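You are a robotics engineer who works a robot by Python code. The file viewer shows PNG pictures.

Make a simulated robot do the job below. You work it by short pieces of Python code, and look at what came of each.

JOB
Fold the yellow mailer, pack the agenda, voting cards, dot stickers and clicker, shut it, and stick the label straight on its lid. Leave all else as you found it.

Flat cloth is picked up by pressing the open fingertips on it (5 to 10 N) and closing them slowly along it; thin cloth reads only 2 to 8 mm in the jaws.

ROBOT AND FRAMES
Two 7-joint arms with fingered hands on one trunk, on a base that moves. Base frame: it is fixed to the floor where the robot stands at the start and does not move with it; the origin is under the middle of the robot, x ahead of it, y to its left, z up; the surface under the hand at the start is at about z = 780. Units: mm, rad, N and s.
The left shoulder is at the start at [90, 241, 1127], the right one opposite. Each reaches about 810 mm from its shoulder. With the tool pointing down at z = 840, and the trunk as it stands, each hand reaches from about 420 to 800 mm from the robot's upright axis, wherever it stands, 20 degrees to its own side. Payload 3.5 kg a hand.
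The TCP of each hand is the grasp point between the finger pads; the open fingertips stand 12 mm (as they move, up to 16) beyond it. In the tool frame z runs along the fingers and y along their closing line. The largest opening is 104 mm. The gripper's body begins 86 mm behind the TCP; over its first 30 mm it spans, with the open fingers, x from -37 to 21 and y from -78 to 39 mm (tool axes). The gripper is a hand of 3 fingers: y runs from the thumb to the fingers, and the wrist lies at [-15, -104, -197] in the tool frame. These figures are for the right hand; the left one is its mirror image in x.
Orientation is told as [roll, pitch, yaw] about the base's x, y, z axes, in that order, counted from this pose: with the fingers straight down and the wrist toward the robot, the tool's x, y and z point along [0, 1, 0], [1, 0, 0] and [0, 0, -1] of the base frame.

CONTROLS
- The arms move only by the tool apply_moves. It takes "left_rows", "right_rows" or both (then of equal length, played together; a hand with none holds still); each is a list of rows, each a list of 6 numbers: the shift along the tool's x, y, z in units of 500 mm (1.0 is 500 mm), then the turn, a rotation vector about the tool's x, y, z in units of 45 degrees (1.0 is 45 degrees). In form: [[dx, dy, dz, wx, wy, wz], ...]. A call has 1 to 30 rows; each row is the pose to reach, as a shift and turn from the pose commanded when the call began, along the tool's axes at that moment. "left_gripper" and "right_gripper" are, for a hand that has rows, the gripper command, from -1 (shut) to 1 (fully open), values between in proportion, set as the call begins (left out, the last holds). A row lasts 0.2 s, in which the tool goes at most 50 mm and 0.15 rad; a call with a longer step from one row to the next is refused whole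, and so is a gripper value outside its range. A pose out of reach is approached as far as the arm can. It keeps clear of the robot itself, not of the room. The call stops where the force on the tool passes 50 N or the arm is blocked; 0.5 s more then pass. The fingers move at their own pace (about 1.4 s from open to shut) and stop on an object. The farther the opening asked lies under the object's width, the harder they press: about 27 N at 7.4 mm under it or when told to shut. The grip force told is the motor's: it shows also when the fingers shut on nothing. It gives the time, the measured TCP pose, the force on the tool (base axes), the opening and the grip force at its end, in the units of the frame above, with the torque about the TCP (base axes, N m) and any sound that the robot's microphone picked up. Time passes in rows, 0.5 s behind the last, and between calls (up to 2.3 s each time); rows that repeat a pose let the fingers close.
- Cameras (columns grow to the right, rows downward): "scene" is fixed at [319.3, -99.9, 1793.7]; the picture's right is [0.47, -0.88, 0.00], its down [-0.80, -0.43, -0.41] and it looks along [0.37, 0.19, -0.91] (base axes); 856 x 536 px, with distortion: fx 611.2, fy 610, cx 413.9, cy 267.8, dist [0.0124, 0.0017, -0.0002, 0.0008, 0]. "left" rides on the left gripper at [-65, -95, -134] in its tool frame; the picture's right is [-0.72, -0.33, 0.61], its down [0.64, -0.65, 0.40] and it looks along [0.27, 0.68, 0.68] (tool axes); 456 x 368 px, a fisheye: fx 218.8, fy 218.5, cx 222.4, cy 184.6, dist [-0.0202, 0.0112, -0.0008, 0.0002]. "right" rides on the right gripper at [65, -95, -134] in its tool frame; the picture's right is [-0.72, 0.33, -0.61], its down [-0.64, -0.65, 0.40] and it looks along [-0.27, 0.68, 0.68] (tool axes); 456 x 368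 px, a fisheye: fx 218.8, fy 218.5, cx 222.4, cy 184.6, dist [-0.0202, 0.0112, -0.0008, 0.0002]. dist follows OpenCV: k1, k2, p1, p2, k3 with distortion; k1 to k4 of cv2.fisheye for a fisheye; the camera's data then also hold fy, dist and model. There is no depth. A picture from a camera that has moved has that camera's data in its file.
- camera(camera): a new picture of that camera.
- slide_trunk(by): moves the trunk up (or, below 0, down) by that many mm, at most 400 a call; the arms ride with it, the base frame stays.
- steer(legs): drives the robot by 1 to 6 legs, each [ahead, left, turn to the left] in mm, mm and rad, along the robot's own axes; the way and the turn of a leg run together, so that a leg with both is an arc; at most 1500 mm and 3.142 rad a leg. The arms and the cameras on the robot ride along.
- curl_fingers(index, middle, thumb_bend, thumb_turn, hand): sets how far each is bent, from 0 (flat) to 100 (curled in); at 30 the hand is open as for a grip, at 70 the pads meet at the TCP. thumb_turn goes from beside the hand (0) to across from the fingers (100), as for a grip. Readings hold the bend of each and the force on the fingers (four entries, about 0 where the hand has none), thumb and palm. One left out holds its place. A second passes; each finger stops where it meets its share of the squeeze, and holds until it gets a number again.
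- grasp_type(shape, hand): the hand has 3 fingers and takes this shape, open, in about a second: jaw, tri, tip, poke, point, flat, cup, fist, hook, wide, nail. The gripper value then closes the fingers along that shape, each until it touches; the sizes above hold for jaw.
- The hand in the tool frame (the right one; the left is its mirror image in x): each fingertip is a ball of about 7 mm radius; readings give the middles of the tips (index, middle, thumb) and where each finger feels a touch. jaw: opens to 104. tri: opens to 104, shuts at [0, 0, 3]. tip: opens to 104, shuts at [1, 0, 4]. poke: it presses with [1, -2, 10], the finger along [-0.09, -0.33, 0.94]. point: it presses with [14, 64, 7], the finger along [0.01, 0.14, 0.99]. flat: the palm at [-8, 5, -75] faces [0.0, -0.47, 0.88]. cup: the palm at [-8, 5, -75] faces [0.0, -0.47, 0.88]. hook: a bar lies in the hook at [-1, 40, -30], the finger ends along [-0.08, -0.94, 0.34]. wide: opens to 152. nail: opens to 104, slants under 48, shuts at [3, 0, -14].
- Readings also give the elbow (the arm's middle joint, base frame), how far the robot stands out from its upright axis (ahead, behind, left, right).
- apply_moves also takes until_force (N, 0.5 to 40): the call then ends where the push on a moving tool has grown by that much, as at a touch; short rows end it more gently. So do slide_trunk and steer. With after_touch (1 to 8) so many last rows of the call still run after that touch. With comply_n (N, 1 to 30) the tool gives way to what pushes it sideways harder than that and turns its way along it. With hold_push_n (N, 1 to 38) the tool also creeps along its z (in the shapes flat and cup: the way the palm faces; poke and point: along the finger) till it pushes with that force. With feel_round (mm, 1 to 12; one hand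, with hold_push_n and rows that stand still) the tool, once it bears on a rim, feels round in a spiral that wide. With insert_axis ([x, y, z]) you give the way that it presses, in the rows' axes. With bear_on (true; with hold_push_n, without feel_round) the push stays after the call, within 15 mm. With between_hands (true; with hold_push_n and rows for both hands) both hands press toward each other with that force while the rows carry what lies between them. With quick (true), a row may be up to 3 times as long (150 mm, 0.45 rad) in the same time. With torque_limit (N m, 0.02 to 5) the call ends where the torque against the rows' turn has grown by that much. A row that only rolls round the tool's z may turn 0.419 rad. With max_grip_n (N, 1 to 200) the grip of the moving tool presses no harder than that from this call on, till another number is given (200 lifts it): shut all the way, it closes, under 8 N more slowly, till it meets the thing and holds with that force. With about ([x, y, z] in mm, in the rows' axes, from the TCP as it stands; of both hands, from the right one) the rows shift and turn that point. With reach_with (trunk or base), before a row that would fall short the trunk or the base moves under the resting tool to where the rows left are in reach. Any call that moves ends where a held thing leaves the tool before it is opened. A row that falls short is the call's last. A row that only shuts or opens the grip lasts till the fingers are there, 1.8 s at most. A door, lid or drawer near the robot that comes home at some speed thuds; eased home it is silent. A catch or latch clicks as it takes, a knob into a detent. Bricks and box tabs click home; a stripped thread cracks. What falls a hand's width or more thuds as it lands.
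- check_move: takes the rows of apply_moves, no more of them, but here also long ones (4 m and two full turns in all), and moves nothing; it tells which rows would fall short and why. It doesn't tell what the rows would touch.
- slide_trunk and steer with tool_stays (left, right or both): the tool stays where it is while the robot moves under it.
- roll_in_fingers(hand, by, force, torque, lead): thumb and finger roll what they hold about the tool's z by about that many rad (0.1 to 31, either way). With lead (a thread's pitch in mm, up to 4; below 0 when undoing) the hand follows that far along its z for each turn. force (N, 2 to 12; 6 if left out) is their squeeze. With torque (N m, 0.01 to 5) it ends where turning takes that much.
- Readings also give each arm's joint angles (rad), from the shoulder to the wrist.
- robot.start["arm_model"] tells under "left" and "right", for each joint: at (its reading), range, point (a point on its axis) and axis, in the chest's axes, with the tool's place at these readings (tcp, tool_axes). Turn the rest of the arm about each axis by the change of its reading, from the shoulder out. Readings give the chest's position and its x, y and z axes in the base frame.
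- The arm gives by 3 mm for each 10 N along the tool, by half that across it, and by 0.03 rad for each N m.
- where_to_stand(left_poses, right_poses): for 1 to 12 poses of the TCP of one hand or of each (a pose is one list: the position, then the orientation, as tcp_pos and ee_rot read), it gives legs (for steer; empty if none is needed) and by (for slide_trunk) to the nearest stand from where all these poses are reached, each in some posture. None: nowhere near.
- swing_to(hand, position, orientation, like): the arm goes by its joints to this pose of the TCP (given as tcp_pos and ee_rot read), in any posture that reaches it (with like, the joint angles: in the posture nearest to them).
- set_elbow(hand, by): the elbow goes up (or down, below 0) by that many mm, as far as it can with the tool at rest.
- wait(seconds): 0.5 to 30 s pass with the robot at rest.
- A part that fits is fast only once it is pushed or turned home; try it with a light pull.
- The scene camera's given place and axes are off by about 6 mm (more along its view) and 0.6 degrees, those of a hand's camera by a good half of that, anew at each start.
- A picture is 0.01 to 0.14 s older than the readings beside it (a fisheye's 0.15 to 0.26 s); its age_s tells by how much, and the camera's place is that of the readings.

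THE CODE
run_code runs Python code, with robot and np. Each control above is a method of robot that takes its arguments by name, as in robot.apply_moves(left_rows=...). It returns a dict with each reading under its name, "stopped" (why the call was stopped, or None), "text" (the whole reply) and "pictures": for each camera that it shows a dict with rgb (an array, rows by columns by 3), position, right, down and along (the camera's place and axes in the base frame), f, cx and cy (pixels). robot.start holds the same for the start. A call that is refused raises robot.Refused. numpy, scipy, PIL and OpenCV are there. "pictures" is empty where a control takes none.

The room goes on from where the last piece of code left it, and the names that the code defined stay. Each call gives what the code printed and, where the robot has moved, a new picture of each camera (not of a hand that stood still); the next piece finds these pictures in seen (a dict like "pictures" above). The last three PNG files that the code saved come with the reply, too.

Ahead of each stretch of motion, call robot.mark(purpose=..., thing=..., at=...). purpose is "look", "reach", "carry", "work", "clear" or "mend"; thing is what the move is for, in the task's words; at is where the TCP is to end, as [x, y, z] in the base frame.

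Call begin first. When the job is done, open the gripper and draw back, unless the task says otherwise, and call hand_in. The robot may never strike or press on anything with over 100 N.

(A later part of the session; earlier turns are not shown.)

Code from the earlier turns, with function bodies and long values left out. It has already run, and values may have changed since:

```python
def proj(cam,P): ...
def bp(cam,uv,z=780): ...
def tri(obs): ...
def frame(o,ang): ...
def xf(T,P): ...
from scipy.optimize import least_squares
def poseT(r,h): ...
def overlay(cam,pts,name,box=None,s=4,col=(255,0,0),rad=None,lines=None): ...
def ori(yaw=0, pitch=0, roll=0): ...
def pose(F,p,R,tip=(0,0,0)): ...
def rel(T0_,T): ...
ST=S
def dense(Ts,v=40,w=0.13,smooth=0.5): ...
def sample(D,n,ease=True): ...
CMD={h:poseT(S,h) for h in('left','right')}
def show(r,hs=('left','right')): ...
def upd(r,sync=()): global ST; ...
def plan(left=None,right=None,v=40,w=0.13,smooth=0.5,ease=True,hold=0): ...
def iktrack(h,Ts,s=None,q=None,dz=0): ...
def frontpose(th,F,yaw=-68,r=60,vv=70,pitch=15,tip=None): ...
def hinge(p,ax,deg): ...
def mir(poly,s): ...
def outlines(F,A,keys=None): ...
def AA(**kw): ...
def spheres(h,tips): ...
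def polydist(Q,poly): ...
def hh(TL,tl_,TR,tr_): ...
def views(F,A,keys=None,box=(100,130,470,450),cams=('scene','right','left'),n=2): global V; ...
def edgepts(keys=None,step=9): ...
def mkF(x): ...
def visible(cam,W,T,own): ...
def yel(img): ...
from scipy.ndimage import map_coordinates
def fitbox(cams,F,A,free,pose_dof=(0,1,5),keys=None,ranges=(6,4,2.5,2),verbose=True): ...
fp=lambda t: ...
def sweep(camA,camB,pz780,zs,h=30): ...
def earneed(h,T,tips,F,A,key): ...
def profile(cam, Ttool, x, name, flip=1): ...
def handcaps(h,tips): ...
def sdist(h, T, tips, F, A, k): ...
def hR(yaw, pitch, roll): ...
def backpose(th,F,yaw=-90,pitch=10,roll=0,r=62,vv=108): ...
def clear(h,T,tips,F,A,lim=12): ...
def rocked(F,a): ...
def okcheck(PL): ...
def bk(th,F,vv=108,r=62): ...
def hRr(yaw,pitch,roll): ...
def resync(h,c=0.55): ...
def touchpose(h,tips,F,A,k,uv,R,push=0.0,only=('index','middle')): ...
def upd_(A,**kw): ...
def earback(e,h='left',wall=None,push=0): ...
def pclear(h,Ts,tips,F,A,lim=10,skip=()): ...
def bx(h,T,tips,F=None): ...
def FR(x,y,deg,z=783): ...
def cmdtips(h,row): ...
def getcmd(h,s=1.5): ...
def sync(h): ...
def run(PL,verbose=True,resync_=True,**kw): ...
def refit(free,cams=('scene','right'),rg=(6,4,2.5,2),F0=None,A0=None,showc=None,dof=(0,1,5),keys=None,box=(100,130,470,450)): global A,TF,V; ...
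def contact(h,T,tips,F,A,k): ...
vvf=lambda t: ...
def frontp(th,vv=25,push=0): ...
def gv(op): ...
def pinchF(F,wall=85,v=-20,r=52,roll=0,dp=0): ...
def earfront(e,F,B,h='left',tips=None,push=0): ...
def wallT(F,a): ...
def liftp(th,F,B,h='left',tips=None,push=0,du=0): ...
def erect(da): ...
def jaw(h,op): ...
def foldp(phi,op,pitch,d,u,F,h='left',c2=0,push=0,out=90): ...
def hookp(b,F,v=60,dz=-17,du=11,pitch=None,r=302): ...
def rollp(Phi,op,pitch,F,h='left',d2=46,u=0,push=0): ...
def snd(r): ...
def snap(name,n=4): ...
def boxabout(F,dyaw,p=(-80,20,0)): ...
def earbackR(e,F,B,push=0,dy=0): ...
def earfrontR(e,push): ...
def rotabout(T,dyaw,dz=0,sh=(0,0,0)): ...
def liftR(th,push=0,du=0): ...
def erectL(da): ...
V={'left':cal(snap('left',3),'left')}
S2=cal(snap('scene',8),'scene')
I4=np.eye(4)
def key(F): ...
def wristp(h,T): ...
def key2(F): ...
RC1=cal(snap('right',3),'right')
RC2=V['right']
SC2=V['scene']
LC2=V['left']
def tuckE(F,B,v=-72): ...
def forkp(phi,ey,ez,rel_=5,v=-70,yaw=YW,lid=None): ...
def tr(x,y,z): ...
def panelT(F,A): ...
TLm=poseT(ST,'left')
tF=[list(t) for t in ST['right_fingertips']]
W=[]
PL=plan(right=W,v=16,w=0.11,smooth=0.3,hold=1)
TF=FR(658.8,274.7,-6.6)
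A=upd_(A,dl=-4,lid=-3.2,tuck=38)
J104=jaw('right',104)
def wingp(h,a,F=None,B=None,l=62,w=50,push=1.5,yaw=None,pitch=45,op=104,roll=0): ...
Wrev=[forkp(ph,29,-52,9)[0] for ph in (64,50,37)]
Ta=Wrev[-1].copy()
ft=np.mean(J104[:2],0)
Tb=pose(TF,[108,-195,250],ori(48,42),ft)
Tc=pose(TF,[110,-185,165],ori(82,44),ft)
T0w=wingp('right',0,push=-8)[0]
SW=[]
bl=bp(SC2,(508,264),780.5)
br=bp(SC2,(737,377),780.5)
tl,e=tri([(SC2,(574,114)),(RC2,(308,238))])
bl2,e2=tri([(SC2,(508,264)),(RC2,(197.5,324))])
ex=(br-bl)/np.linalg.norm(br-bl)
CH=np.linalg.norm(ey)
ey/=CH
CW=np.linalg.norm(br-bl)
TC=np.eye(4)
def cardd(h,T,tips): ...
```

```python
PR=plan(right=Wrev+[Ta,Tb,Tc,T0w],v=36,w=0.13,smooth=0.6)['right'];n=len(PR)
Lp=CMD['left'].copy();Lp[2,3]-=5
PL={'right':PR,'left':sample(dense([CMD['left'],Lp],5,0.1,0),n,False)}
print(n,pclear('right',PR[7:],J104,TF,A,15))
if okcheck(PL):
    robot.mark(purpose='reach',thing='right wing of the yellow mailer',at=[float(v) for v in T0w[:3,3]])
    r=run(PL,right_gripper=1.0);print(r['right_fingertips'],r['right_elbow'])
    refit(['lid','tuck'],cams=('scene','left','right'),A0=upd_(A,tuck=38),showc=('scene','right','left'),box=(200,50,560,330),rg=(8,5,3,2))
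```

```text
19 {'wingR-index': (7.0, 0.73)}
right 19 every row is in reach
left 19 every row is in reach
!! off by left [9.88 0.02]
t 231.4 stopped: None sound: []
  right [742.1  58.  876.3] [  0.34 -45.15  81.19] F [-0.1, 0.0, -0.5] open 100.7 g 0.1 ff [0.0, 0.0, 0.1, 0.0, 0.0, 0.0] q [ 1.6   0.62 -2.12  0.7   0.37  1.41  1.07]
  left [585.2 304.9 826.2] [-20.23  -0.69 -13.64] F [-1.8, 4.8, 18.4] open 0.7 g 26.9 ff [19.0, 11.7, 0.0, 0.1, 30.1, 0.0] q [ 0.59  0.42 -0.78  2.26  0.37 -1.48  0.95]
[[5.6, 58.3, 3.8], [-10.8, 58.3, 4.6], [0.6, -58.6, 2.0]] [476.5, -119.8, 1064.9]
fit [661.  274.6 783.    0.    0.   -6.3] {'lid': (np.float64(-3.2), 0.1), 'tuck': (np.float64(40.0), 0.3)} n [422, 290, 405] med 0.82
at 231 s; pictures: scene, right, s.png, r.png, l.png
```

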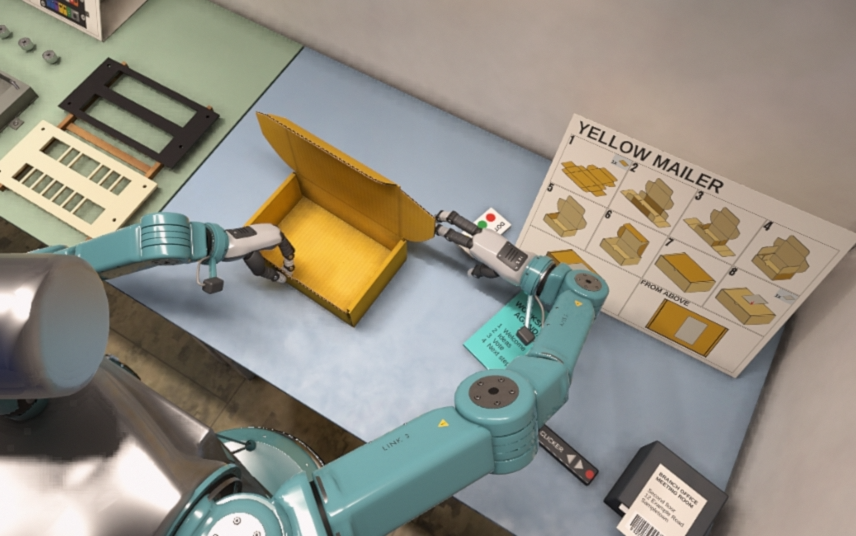

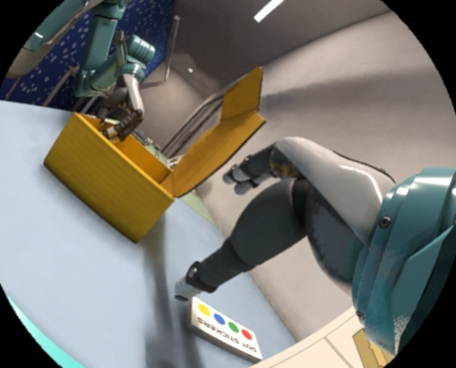

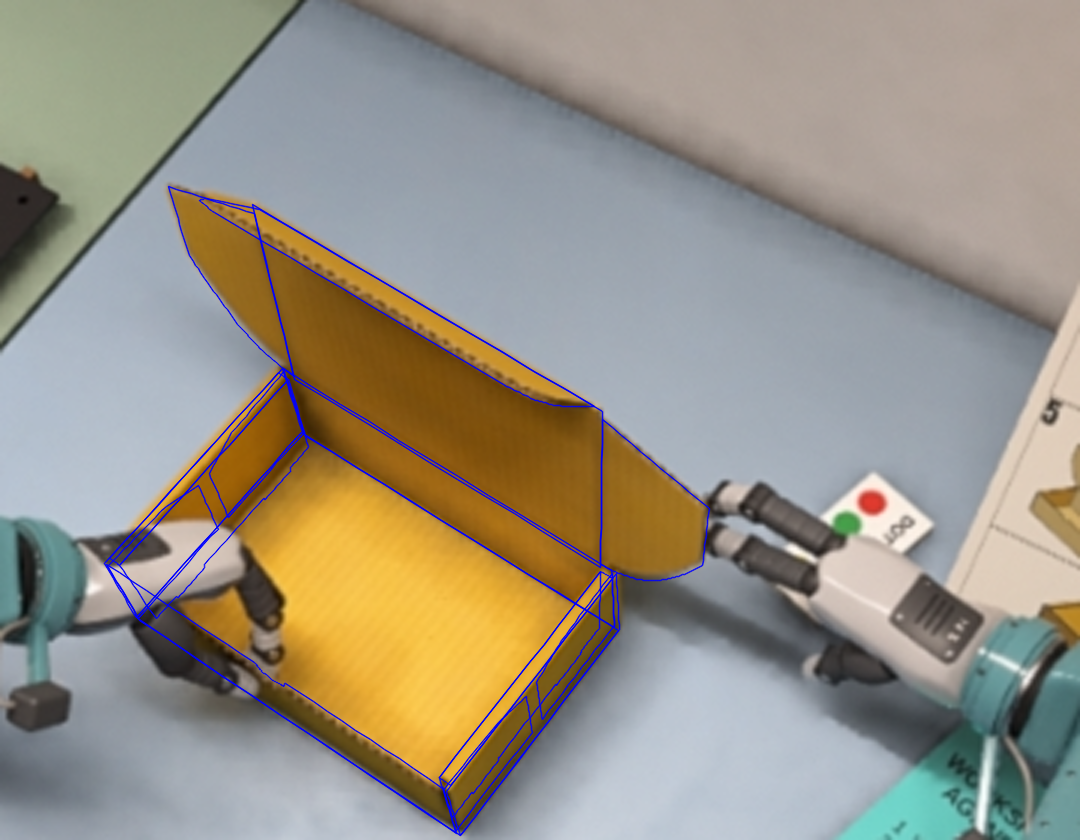

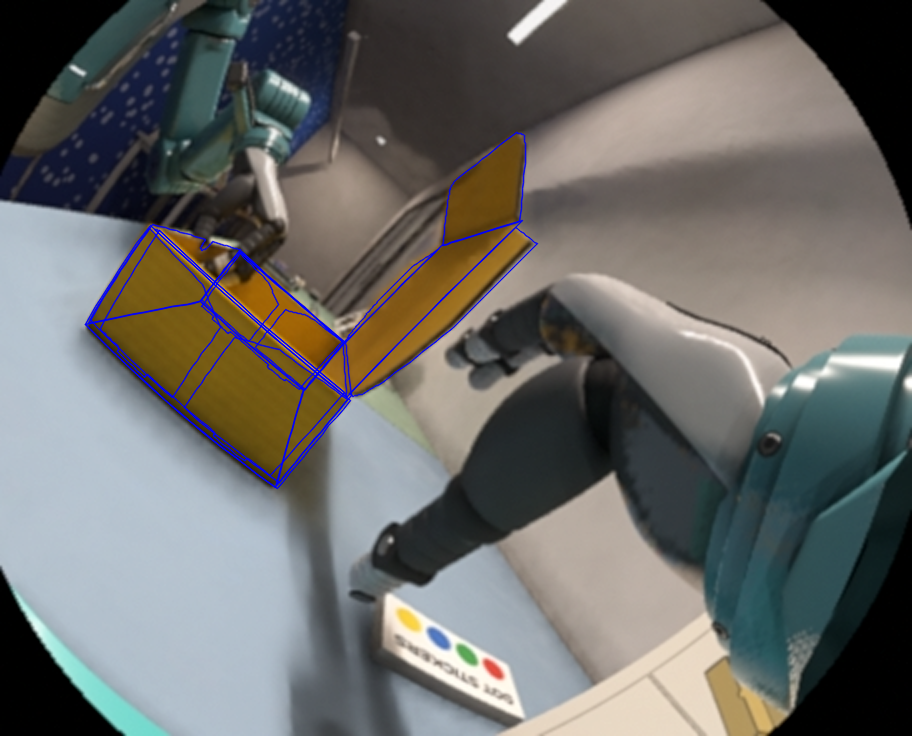

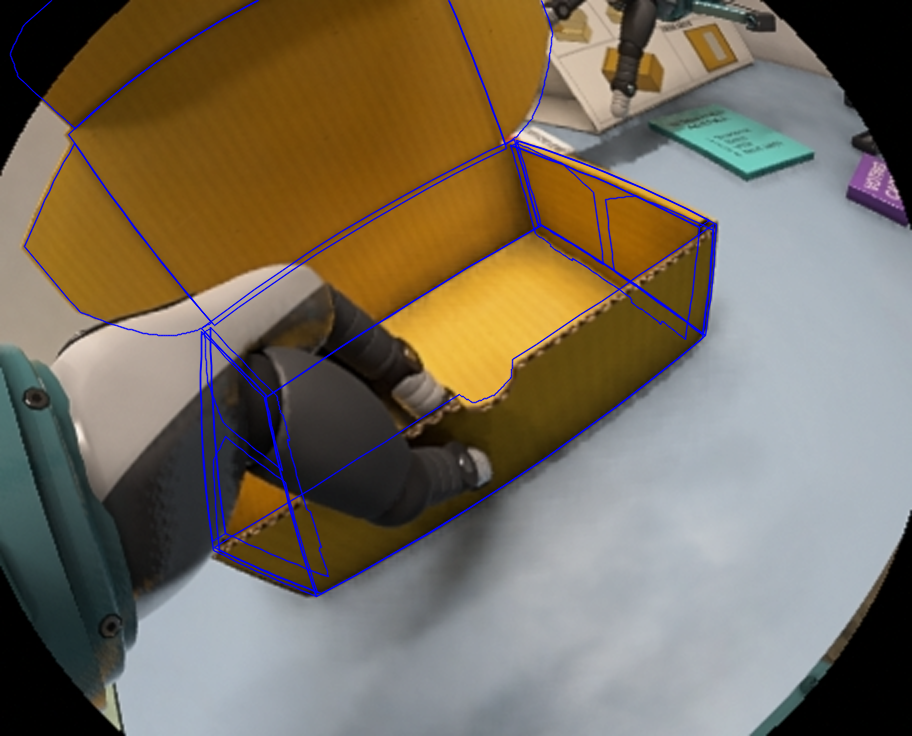

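```python
RC3=V['right'];LC3=V['left'];SC3=V['scene']
TF=FR(659.8,274.7,-6.5);A=upd_(A,dl=-4,lid=-3.2,tuck=40);J104=[list(t) for t in ST['right_fingertips']]
SW=[wingp('right',a)[0] for a in (0,15,30,50,70,88,102)]
PL=plan(right=SW,v=14,w=0.1,smooth=0.3,hold=1)
if okcheck(PL):
    robot.mark(purpose='work',thing='right wing of the yellow mailer',at=[float(v) for v in SW[-1][:3,3]])
    r=run(PL);print(r['right_fingertips'],r.get('right_touch'),r['left_contact_force'])
    refit(['lid','tuck','wingR'],cams=('scene','left','right'),A0=upd_(A,wingR=100),showc=('scene','right','left'),box=(200,50,560,330),rg=(8,5,3,2))
```

```text
right 11 every row is in reach
t 233.8 stopped: None sound: []
  right [663.9 121.3 879.9] [  0.29 -45.15  57.58] F [0.2, -2.4, 0.0] open 96.4 g 0.1 ff [1.6, 0.0, 0.0, 0.1, 0.0, 0.1] q [ 1.51  1.13 -1.87  1.86  0.66  0.4   0.56]
[[7.2, 60.0, 3.1], [-10.8, 58.3, 4.6], [0.6, -58.6, 2.0]] [[12.0, 65.4, 6.8], None, None] [0.8, 1.7, 17.7]
fit [661.  275.  783.    0.    0.   -6.2] {'lid': (np.float64(2.2), 0.1), 'tuck': (np.float64(23.3), 0.3), 'wingR': (np.float64(101.1), 0.6)} n [389, 332, 413] med 0.77
at 236 s; pictures: scene, right, s.png, r.png, l.png
```

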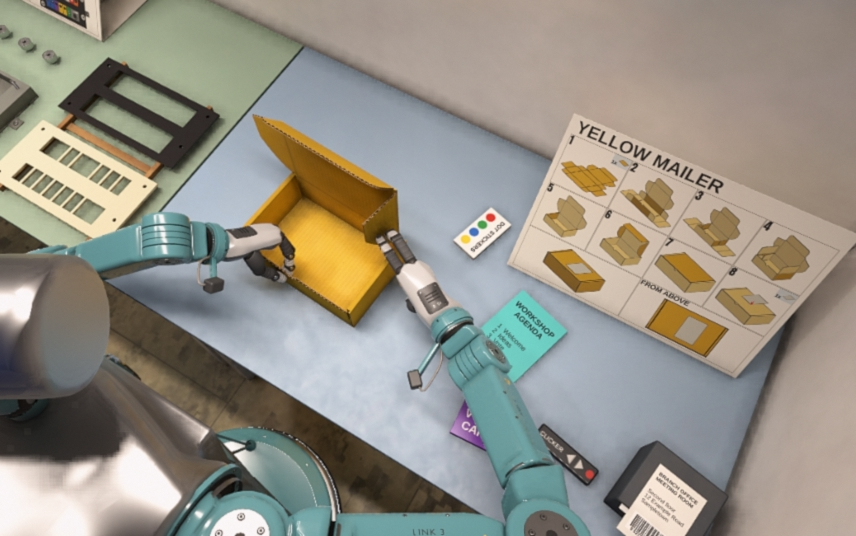

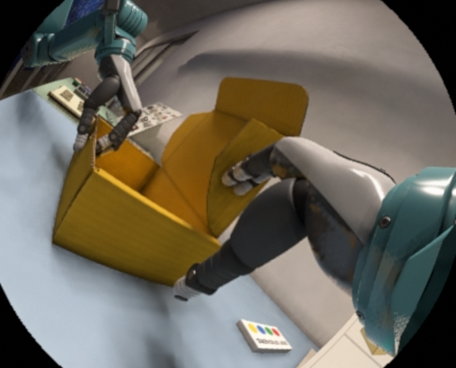

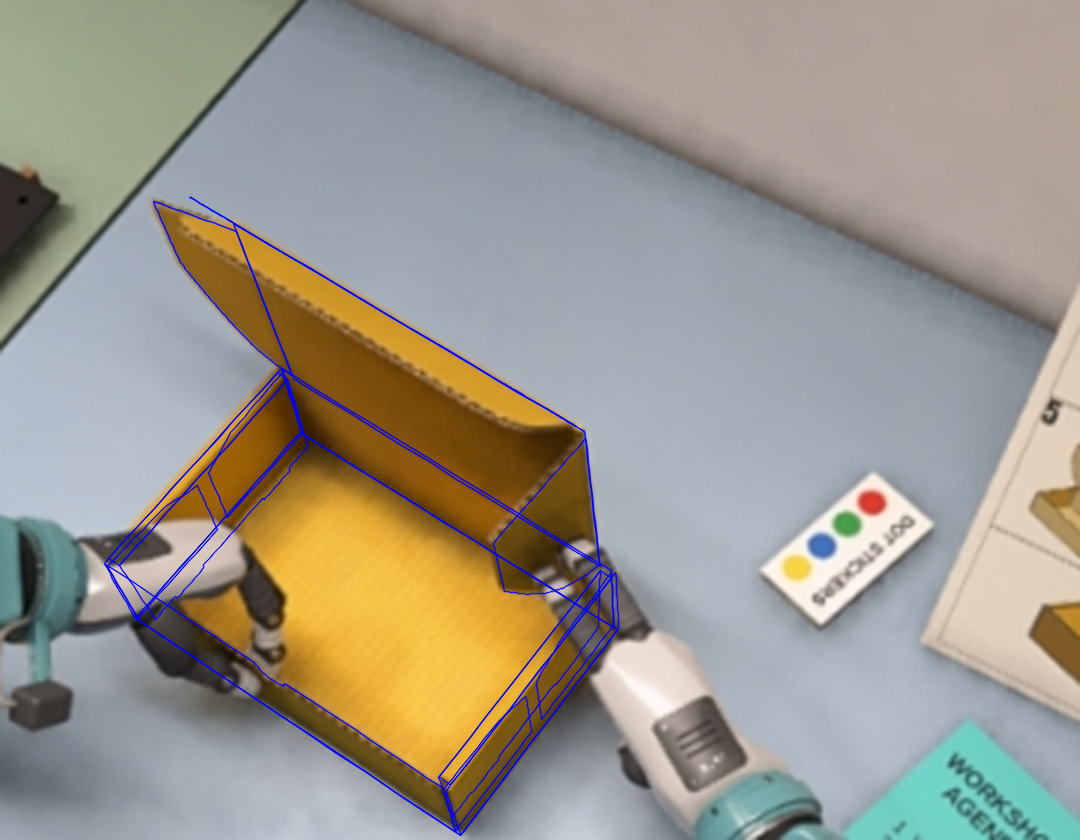

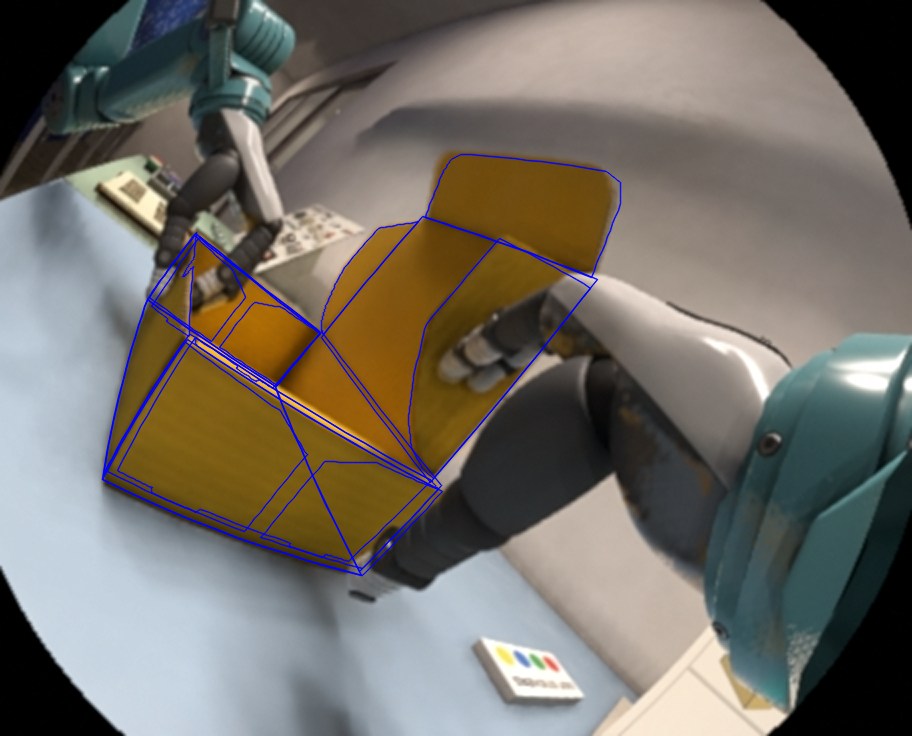

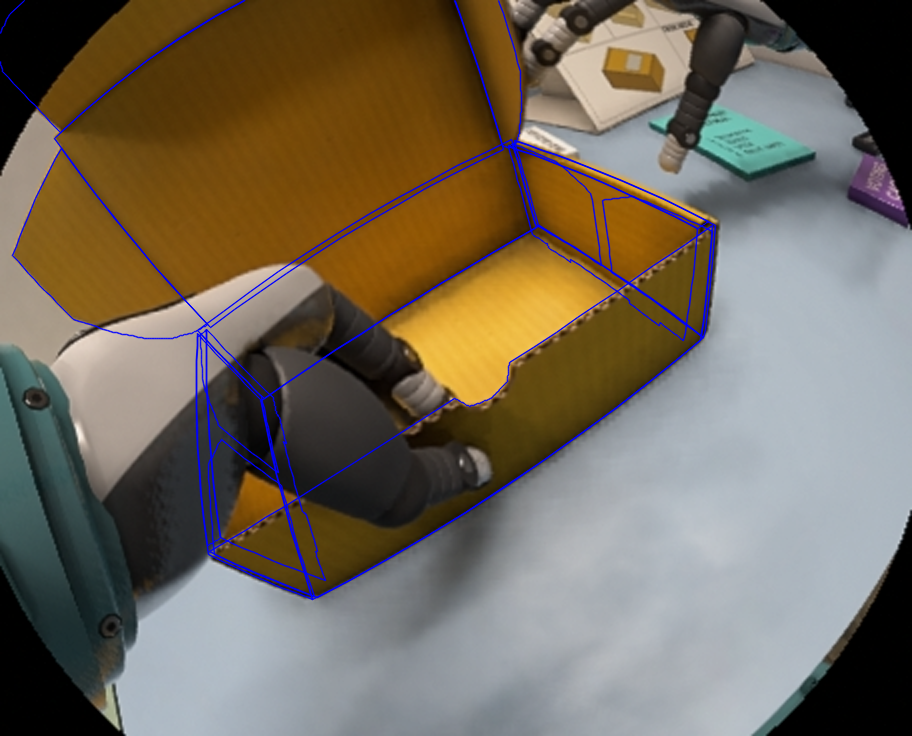

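```python
TF=FR(659.8,274.7,-6.4);A=upd_(A,lid=1.5,tuck=40,wingR=52)
R1=CMD['right'].copy();R1[:3,3]+=TF[:3,:3]@[-3,-68,0]
R2=pose(I4,[672,-20,880],ori(64,25));R3=pose(I4,[683,-95,850],ori(71,0))
PR=plan(right=[R1,R2,R3],v=32,w=0.12,smooth=0.6)['right'];n=len(PR)
Lp=CMD['left'].copy();Lp[:3,3]=poseT(ST,'left')[:3,3]+[-1,0,1.5]
PL={'right':PR,'left':[CMD['left']]*5+sample(dense([CMD['left'],Lp],5,0.1,0),n-5,False)}
print(n,pclear('right',PR[3:],J104,TF,A,15),min(cardd('right',T,J104)[1] for T in PR))
if okcheck(PL):
    robot.mark(purpose='reach',thing='agenda',at=[683.,-95.,790.])
    r=run(PL)
    r=robot.grasp_type(shape='wide',hand='right');upd(r);sync('right');show(r);print(r['right_fingertips'],r['right_bend'])
    refit(['lid','tuck','wingR'],cams=('scene','left','right'),showc=('scene','right'),box=(200,50,660,430),rg=(8,5,3,2))
```

```text
10 {} 106
right 10 every row is in reach
left 10 every row is in reach
t 239.4 stopped: None sound: []
  right [684.8 -93.  849.9] [-0.23  0.06 70.99] F [0.7, -0.5, -0.2] open 99.1 g 0.0 ff [0.0, 0.1, 0.0, 0.0, 0.1, 0.0] q [ 1.99  1.   -2.23  1.27 -0.59  0.98  1.68]
  left [585.  305.7 827.3] [-20.     0.   -13.64] F [-0.1, -0.8, -0.1] open 1.3 g 26.9 ff [18.2, 9.3, 0.0, 0.0, 26.0, 0.1] q [ 0.6   0.41 -0.77  2.26  0.39 -1.5   0.95]
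t 240.3 stopped: None sound: []
  left [584.9 305.8 827.1] [-20.     0.   -13.64] F [0.6, 0.0, 0.4] open 1.3 g 27.4 ff [17.9, 9.2, 0.0, 0.0, 26.1, 0.1] q [ 0.6   0.41 -0.77  2.26  0.39 -1.5   0.95]
  right [684.9 -93.  849.9] [-0.17  0.06 70.99] F [-0.4, -0.5, 0.5] open 150.2 g 0.0 ff [0.0, 0.0, 0.1, 0.1, 0.0, 0.0] q [ 1.99  1.   -2.23  1.27 -0.59  0.98  1.68]
[[5.2, 81.6, -13.8], [-10.9, 81.2, -11.6], [-0.8, -82.4, -13.6]] [15.0, 17.0, 0.0, 100.0]
fit [660.6 275.7 783.    0.    0.   -6.5] {'lid': (np.float64(-0.2), 0.1), 'tuck': (np.float64(38.7), 0.2), 'wingR': (np.float64(58.9), 0.4)} n [413, 316, 429] med 0.65
at 240 s; pictures: scene, right, s.png, r.png
```

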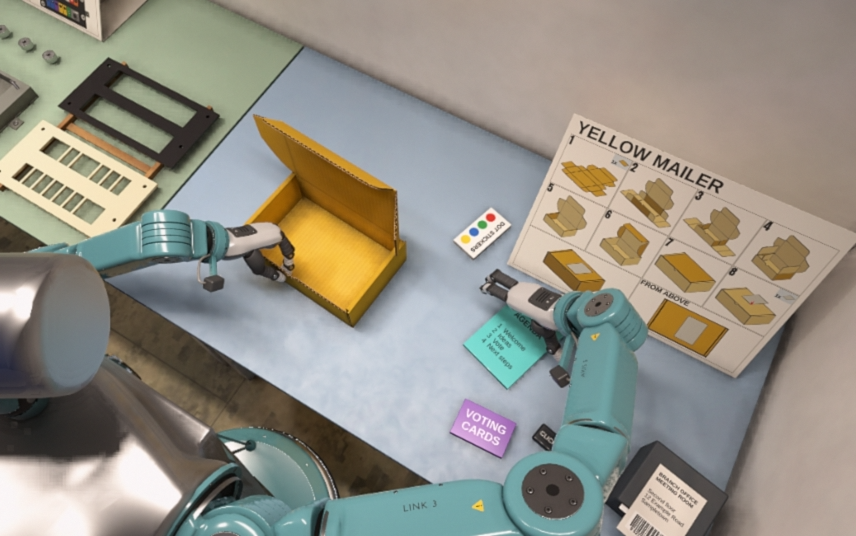

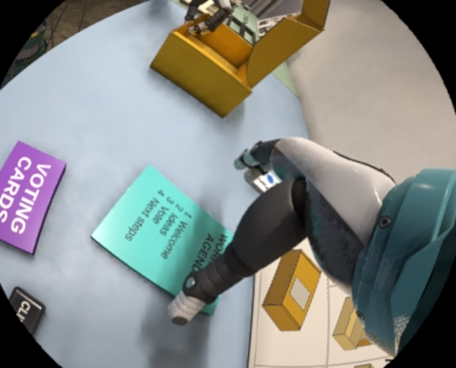

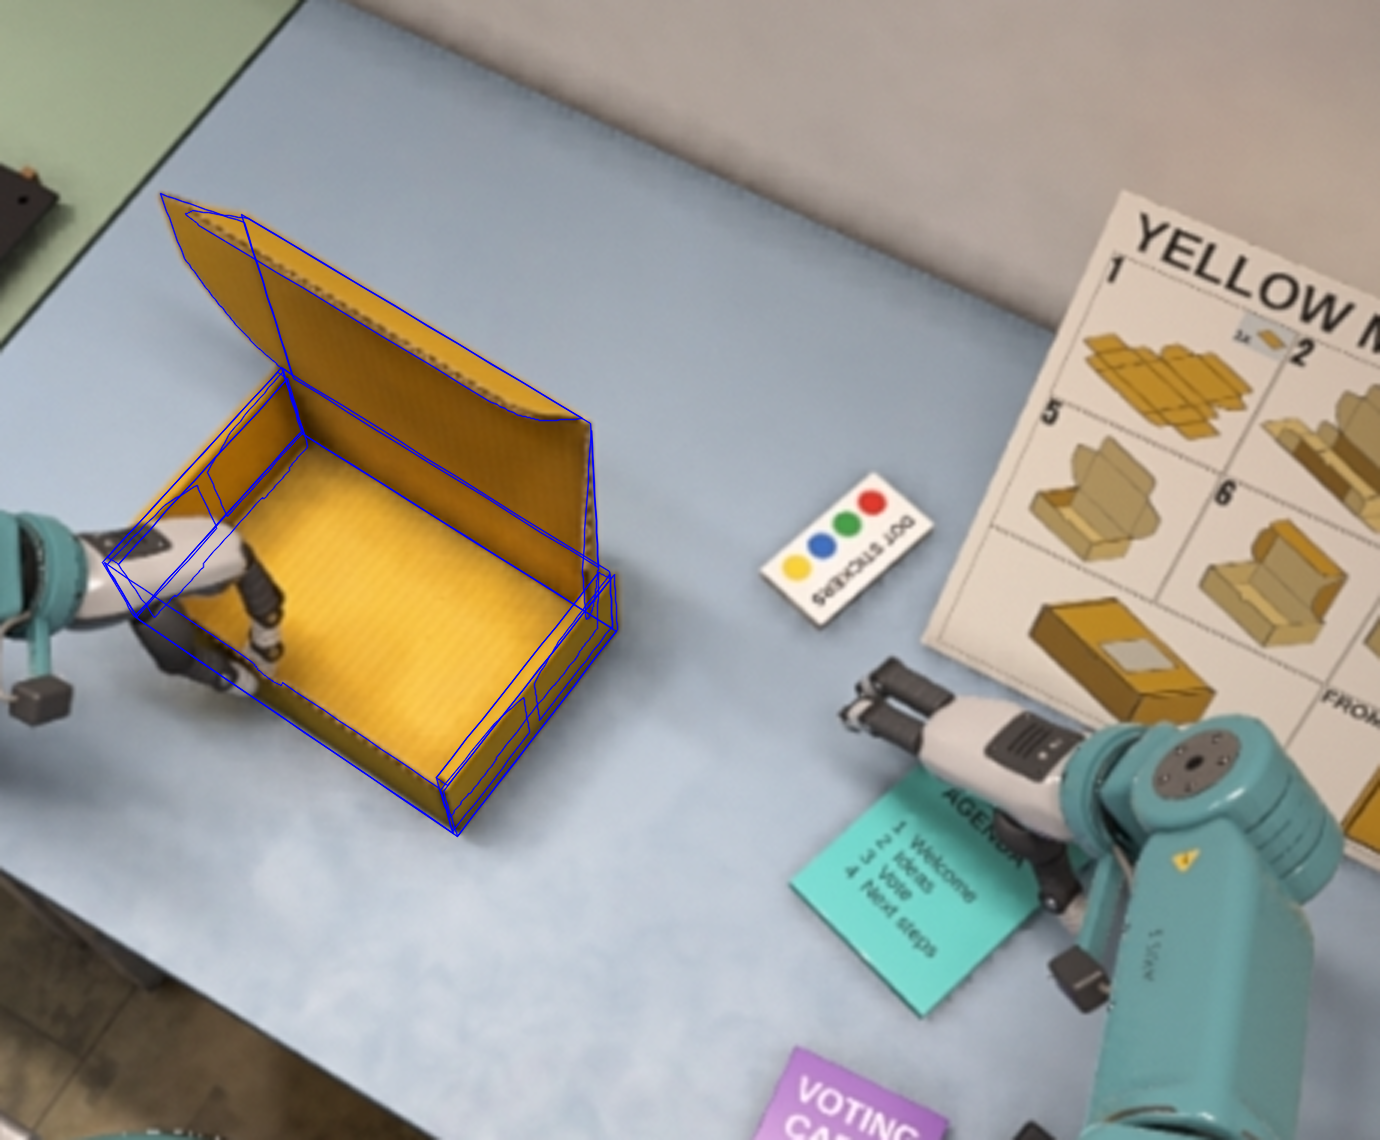

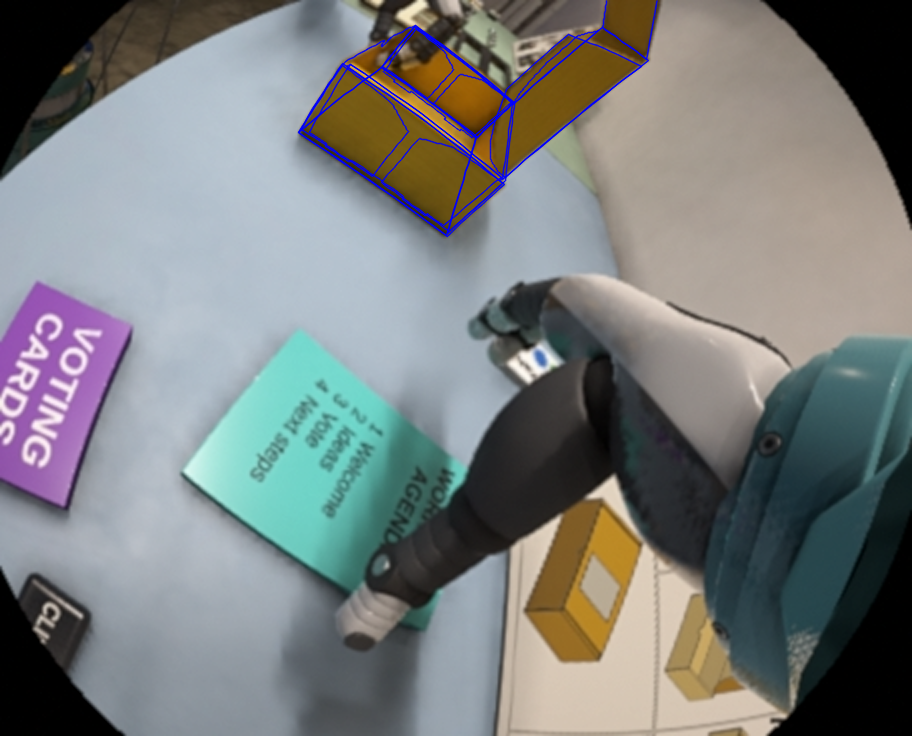

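```python
RC4=V['right'];LC4=V['left'];SC4=V['scene']
from scipy.spatial import ConvexHull
def cub(p,z0=780.5):
    x,y,yaw,L,Wd,H=p;F=frame([x,y,z0],np.radians(yaw))
    return xf(F,np.array([[a*L/2,b*Wd/2,c*H] for c in(1,0) for a,b in((1,1),(1,-1),(-1,-1),(-1,1))]))
def cublines(p,z0=780.5):
    C=cub(p,z0);return [C[[0,1,2,3,0]],C[[4,5,6,7,4]]]
def fitcub(p0,cams,z0=780.5,rgs=(4,2.5,2),free=(0,1,2,3,4,5),prior=(10,10,5,10,10,4),verbose=True):
    p=np.array(p0,float);free=list(free)
    ED=[(0,1),(1,2),(2,3),(3,0),(4,5),(5,6),(6,7),(7,4)]
    for rg in rgs:
        M=[];C=cub(p,z0)
        for c in cams:
            I=c['rgb'].astype(np.float32);uvC=proj(c,C);cen=uvC.mean(0)
            for k in range(4):
                a,b=ED[k];mid=(C[a]+C[b])/2;out=mid-C[:4].mean(0);vis=(np.array(c['position'])-mid)@out>0
                if vis: a,b=ED[k+4]
                for f in np.linspace(0.12,0.88,14):
                    P=C[a]*(1-f)+C[b]*f;uv=proj(c,P);t=proj(c,P+(C[b]-C[a])*0.01)-uv;t/=np.linalg.norm(t);n=np.array([-t[1],t[0]]);n*=np.sign(n@(uv-cen))
                    if not(6<uv[0]<I.shape[1]-7 and 6<uv[1]<I.shape[0]-7): continue
                    if c['model']=='fisheye' and np.hypot(uv[0]-c['cx'],uv[1]-c['cy'])>228: continue
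                    s=np.arange(-rg-1,rg+4.01,0.25);G=uv+n*s[:,None];pr=np.stack([map_coordinates(I[...,j],[G[:,1],G[:,0]],order=1) for j in range(3)],1)
                    bg=pr[-6:].mean(0)
                    if not (bg[2]>bg[0]+4 and bg[1]>90 and bg[2]>=bg[1]-3) and z0<782: continue
                    d=np.linalg.norm(pr-bg,axis=1);mx=d.max()
                    if mx<30: continue
                    # outermost crossing of half the first plateau
                    j=len(d)-1
                    while j>0 and d[j]<25: j-=1
                    lv=d[max(j-8,0):j+1].max()/2;j=len(d)-1
                    while j>0 and d[j]<lv: j-=1
                    if j<=0 or j>=len(d)-1: continue
                    so=s[j]+0.25*(d[j]-lv)/(d[j]-d[j+1]+1e-9)
                    if abs(so)<=rg: M.append((c,a,b,f,uv+n*so,n))
        def rs(x):
            q=p.copy();q[free]=x;C=cub(q,z0)
            return np.r_[[(proj(c,C[a]*(1-f)+C[b]*f)-uv)@n/0.5 for c,a,b,f,uv,n in M],(q-p0)/np.array(prior)]
        so=least_squares(rs,p[free],loss='cauchy');p[free]=so.x
    if verbose: print(p.round(1),len(M),np.median(np.abs(so.fun)).round(2))
    return p
IT={'agenda':[683,-95,-19,149,105,7],'cards':[520,-111,92,90,60,13],'stickers':[841,43,-18,101,52,10],'clicker':[545,-243,76.5,108,30,12]}
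IT['agenda']=fitcub(IT['agenda'],[S2,RC4,LC3,LC2,RC2,RC1])
fitcub(IT['agenda'],[RC4],free=(0,1,2))
IT['cards']=fitcub(IT['cards'],[S2,SC4,RC4,LC3])
IT['stickers']=fitcub(IT['stickers'],[SC4,RC3,RC2,LC2])
IT['clicker']=fitcub(IT['clicker'],[S2,SC2,RC4])
L_=sum([cublines(p) for p in IT.values()],[])
overlay(RC4,[],'r.png',(0,120,300,368),4,lines=L_);overlay(LC2,[],'l.png',(280,40,456,130),7,lines=L_);overlay(RC3,[],'r2.png',(160,270,290,368),7,lines=L_)
```

```text
[681.6 -96.1 -19.2 158.6 118.6   3.2] 212 1.04
[679.9 -95.5 -19.2 158.6 118.6   3.2] 29 0.73
[ 520.6 -115.    91.7  101.    62.2    9.3] 137 0.43
[838.5  48.4 -18.3 113.9  64.4   4.1] 155 0.64
[ 540.2 -244.1   75.7  115.6   38.9   12.3] 117 0.33
at 240 s; pictures: r.png, l.png, r2.png
```

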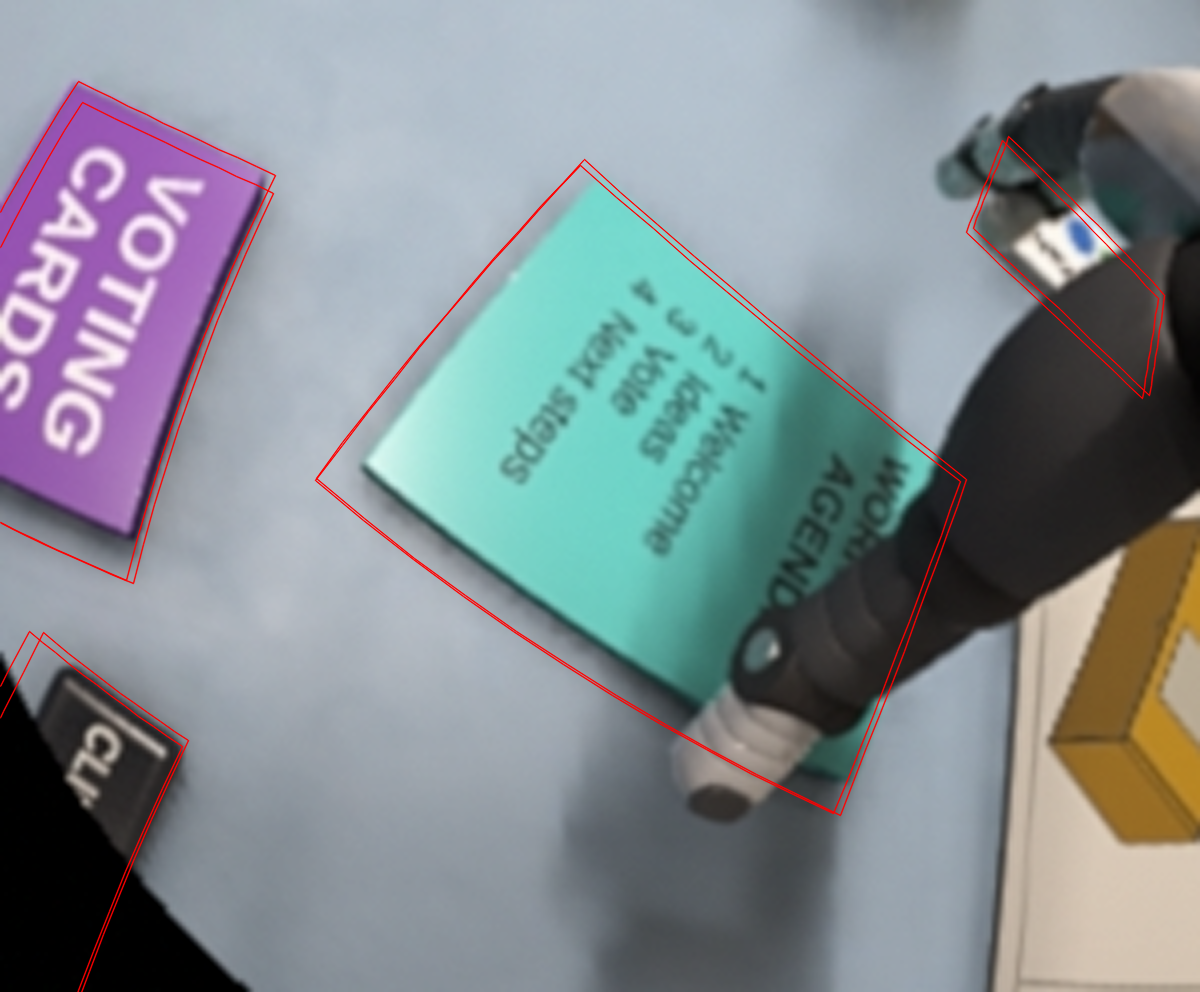

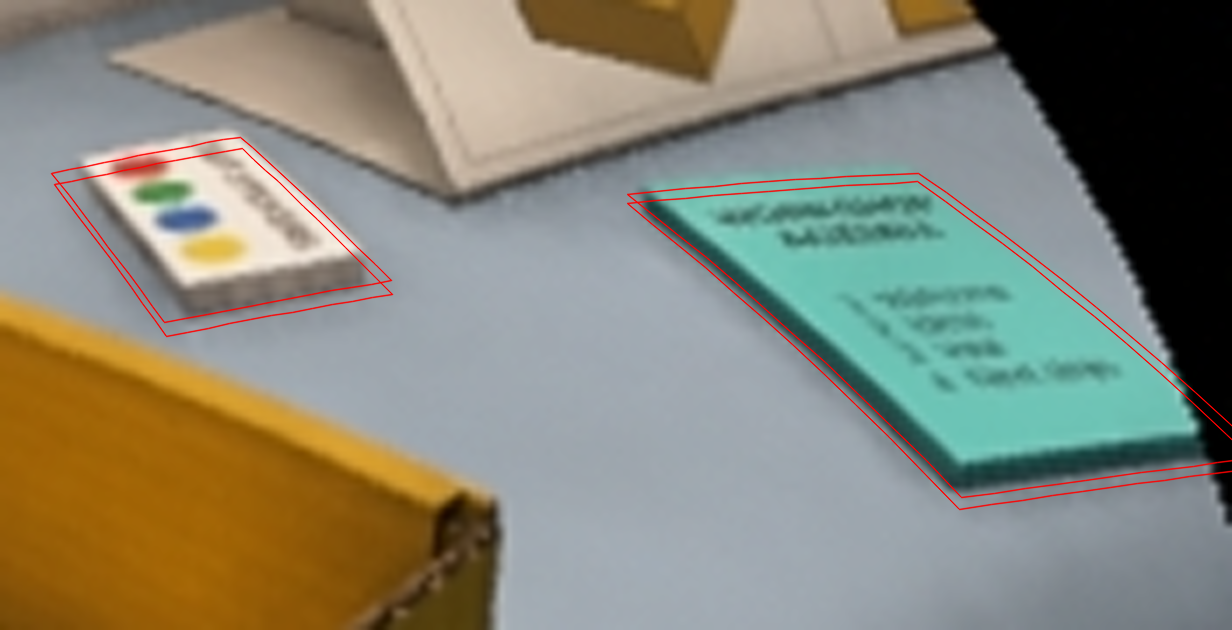

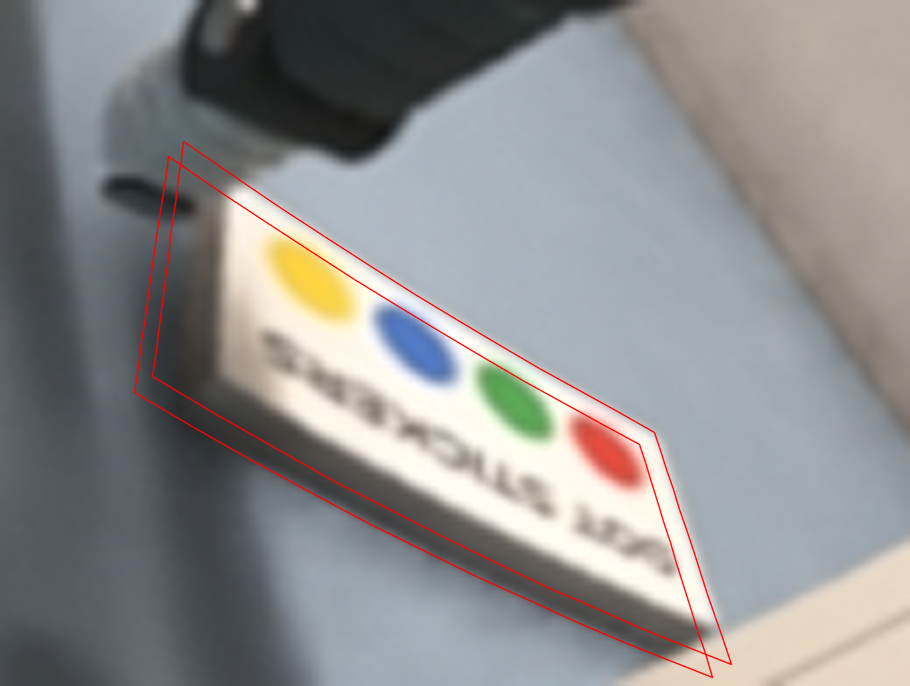

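```python
def fitcub(p0,cams,z0=780.5,rgs=(4,2.5,1.5),free=(0,1,2,3,4,5),prior=(10,10,5,5,5,4),score=None,verbose=True):
    p=np.array(p0,float);free=list(free);p0=p.copy()
    for rg in rgs:
        M=[];C=cub(p,z0)
        for c in cams:
            I=score(c['rgb'].astype(np.float32));cen=proj(c,C[:4]).mean(0)
            for a in range(4):
                b=(a+1)%4
                for f in np.linspace(0.1,0.9,14):
                    P=C[a]*(1-f)+C[b]*f;uv=proj(c,P);t=proj(c,P+(C[b]-C[a])*0.01)-uv;t/=np.linalg.norm(t);n=np.array([-t[1],t[0]]);n*=np.sign(n@(uv-cen))
                    if not(6<uv[0]<I.shape[1]-7 and 6<uv[1]<I.shape[0]-7) or (P-c['position'])@c['along']<10: continue
                    if c['model']=='fisheye' and np.hypot(uv[0]-c['cx'],uv[1]-c['cy'])>226: continue
                    s=np.arange(-rg-0.75,rg+0.76,0.25);G=uv+n*s[:,None];pr=map_coordinates(I,[G[:,1],G[:,0]],order=1);g=pr[:-6]-pr[6:];j=g.argmax()
                    if g[j]<14 or j in(0,len(g)-1): continue
                    w=np.maximum(g-0.6*g[j],0);M.append((c,a,b,f,uv+n*(w@s[3:-3]/w.sum()),n))
        def rs(x):
            q=p.copy();q[free]=x;C=cub(q,z0)
            return np.r_[[(proj(c,C[a]*(1-f)+C[b]*f)-uv)@n/0.5 for c,a,b,f,uv,n in M],(q-p0)/np.array(prior)]
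        so=least_squares(rs,p[free],loss='cauchy');p[free]=so.x
    if verbose: print(p.round(1),len(M),np.median(np.abs(so.fun)).round(2))
    return p
SCO={'agenda':lambda I:I[...,1]-I[...,0],'cards':lambda I:(I[...,2]+I[...,0])/2-I[...,1]*0.8,'stickers':lambda I:I[...,0],'clicker':lambda I:-I.mean(2)}
IT={'agenda':[683,-95,-19,149,105,7],'cards':[520,-111,92,90,60,13],'stickers':[841,43,-18,101,52,10],'clicker':[545,-243,76.5,108,30,12]}
IT['agenda']=fitcub(IT['agenda'],[S2,RC4,LC3,LC2,RC2,RC1],score=SCO['agenda'])
fitcub(IT['agenda'],[RC4],free=(0,1,2),score=SCO['agenda'])
IT['cards']=fitcub(IT['cards'],[S2,SC4,RC4,LC3],score=SCO['cards'])
IT['stickers']=fitcub(IT['stickers'],[SC4,RC3,RC2,LC2],score=SCO['stickers'])
IT['clicker']=fitcub(IT['clicker'],[S2,SC2,RC4],score=SCO['clicker'])
L_=sum([cublines(p) for p in IT.values()],[])
overlay(RC4,[],'r.png',(0,120,300,368),4,lines=L_);overlay(LC2,[],'l.png',(280,40,456,130),7,lines=L_);overlay(RC3,[],'r2.png',(160,270,290,368),7,lines=L_)
```

```text
[684.1 -94.4 -19.3 149.1 106.1   6.8] 242 0.43
[684.2 -94.4 -19.3 149.1 106.1   6.8] 41 0.08
[ 520.2 -111.4   91.9   89.8   59.6   12.3] 155 0.12
[839.8  44.2 -18.4 103.2  52.6   8.5] 213 0.53
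[ 545.1 -243.1   75.7  110.5   32.9    6.2] 122 0.07
at 240 s; pictures: r.png, l.png, r2.png
```

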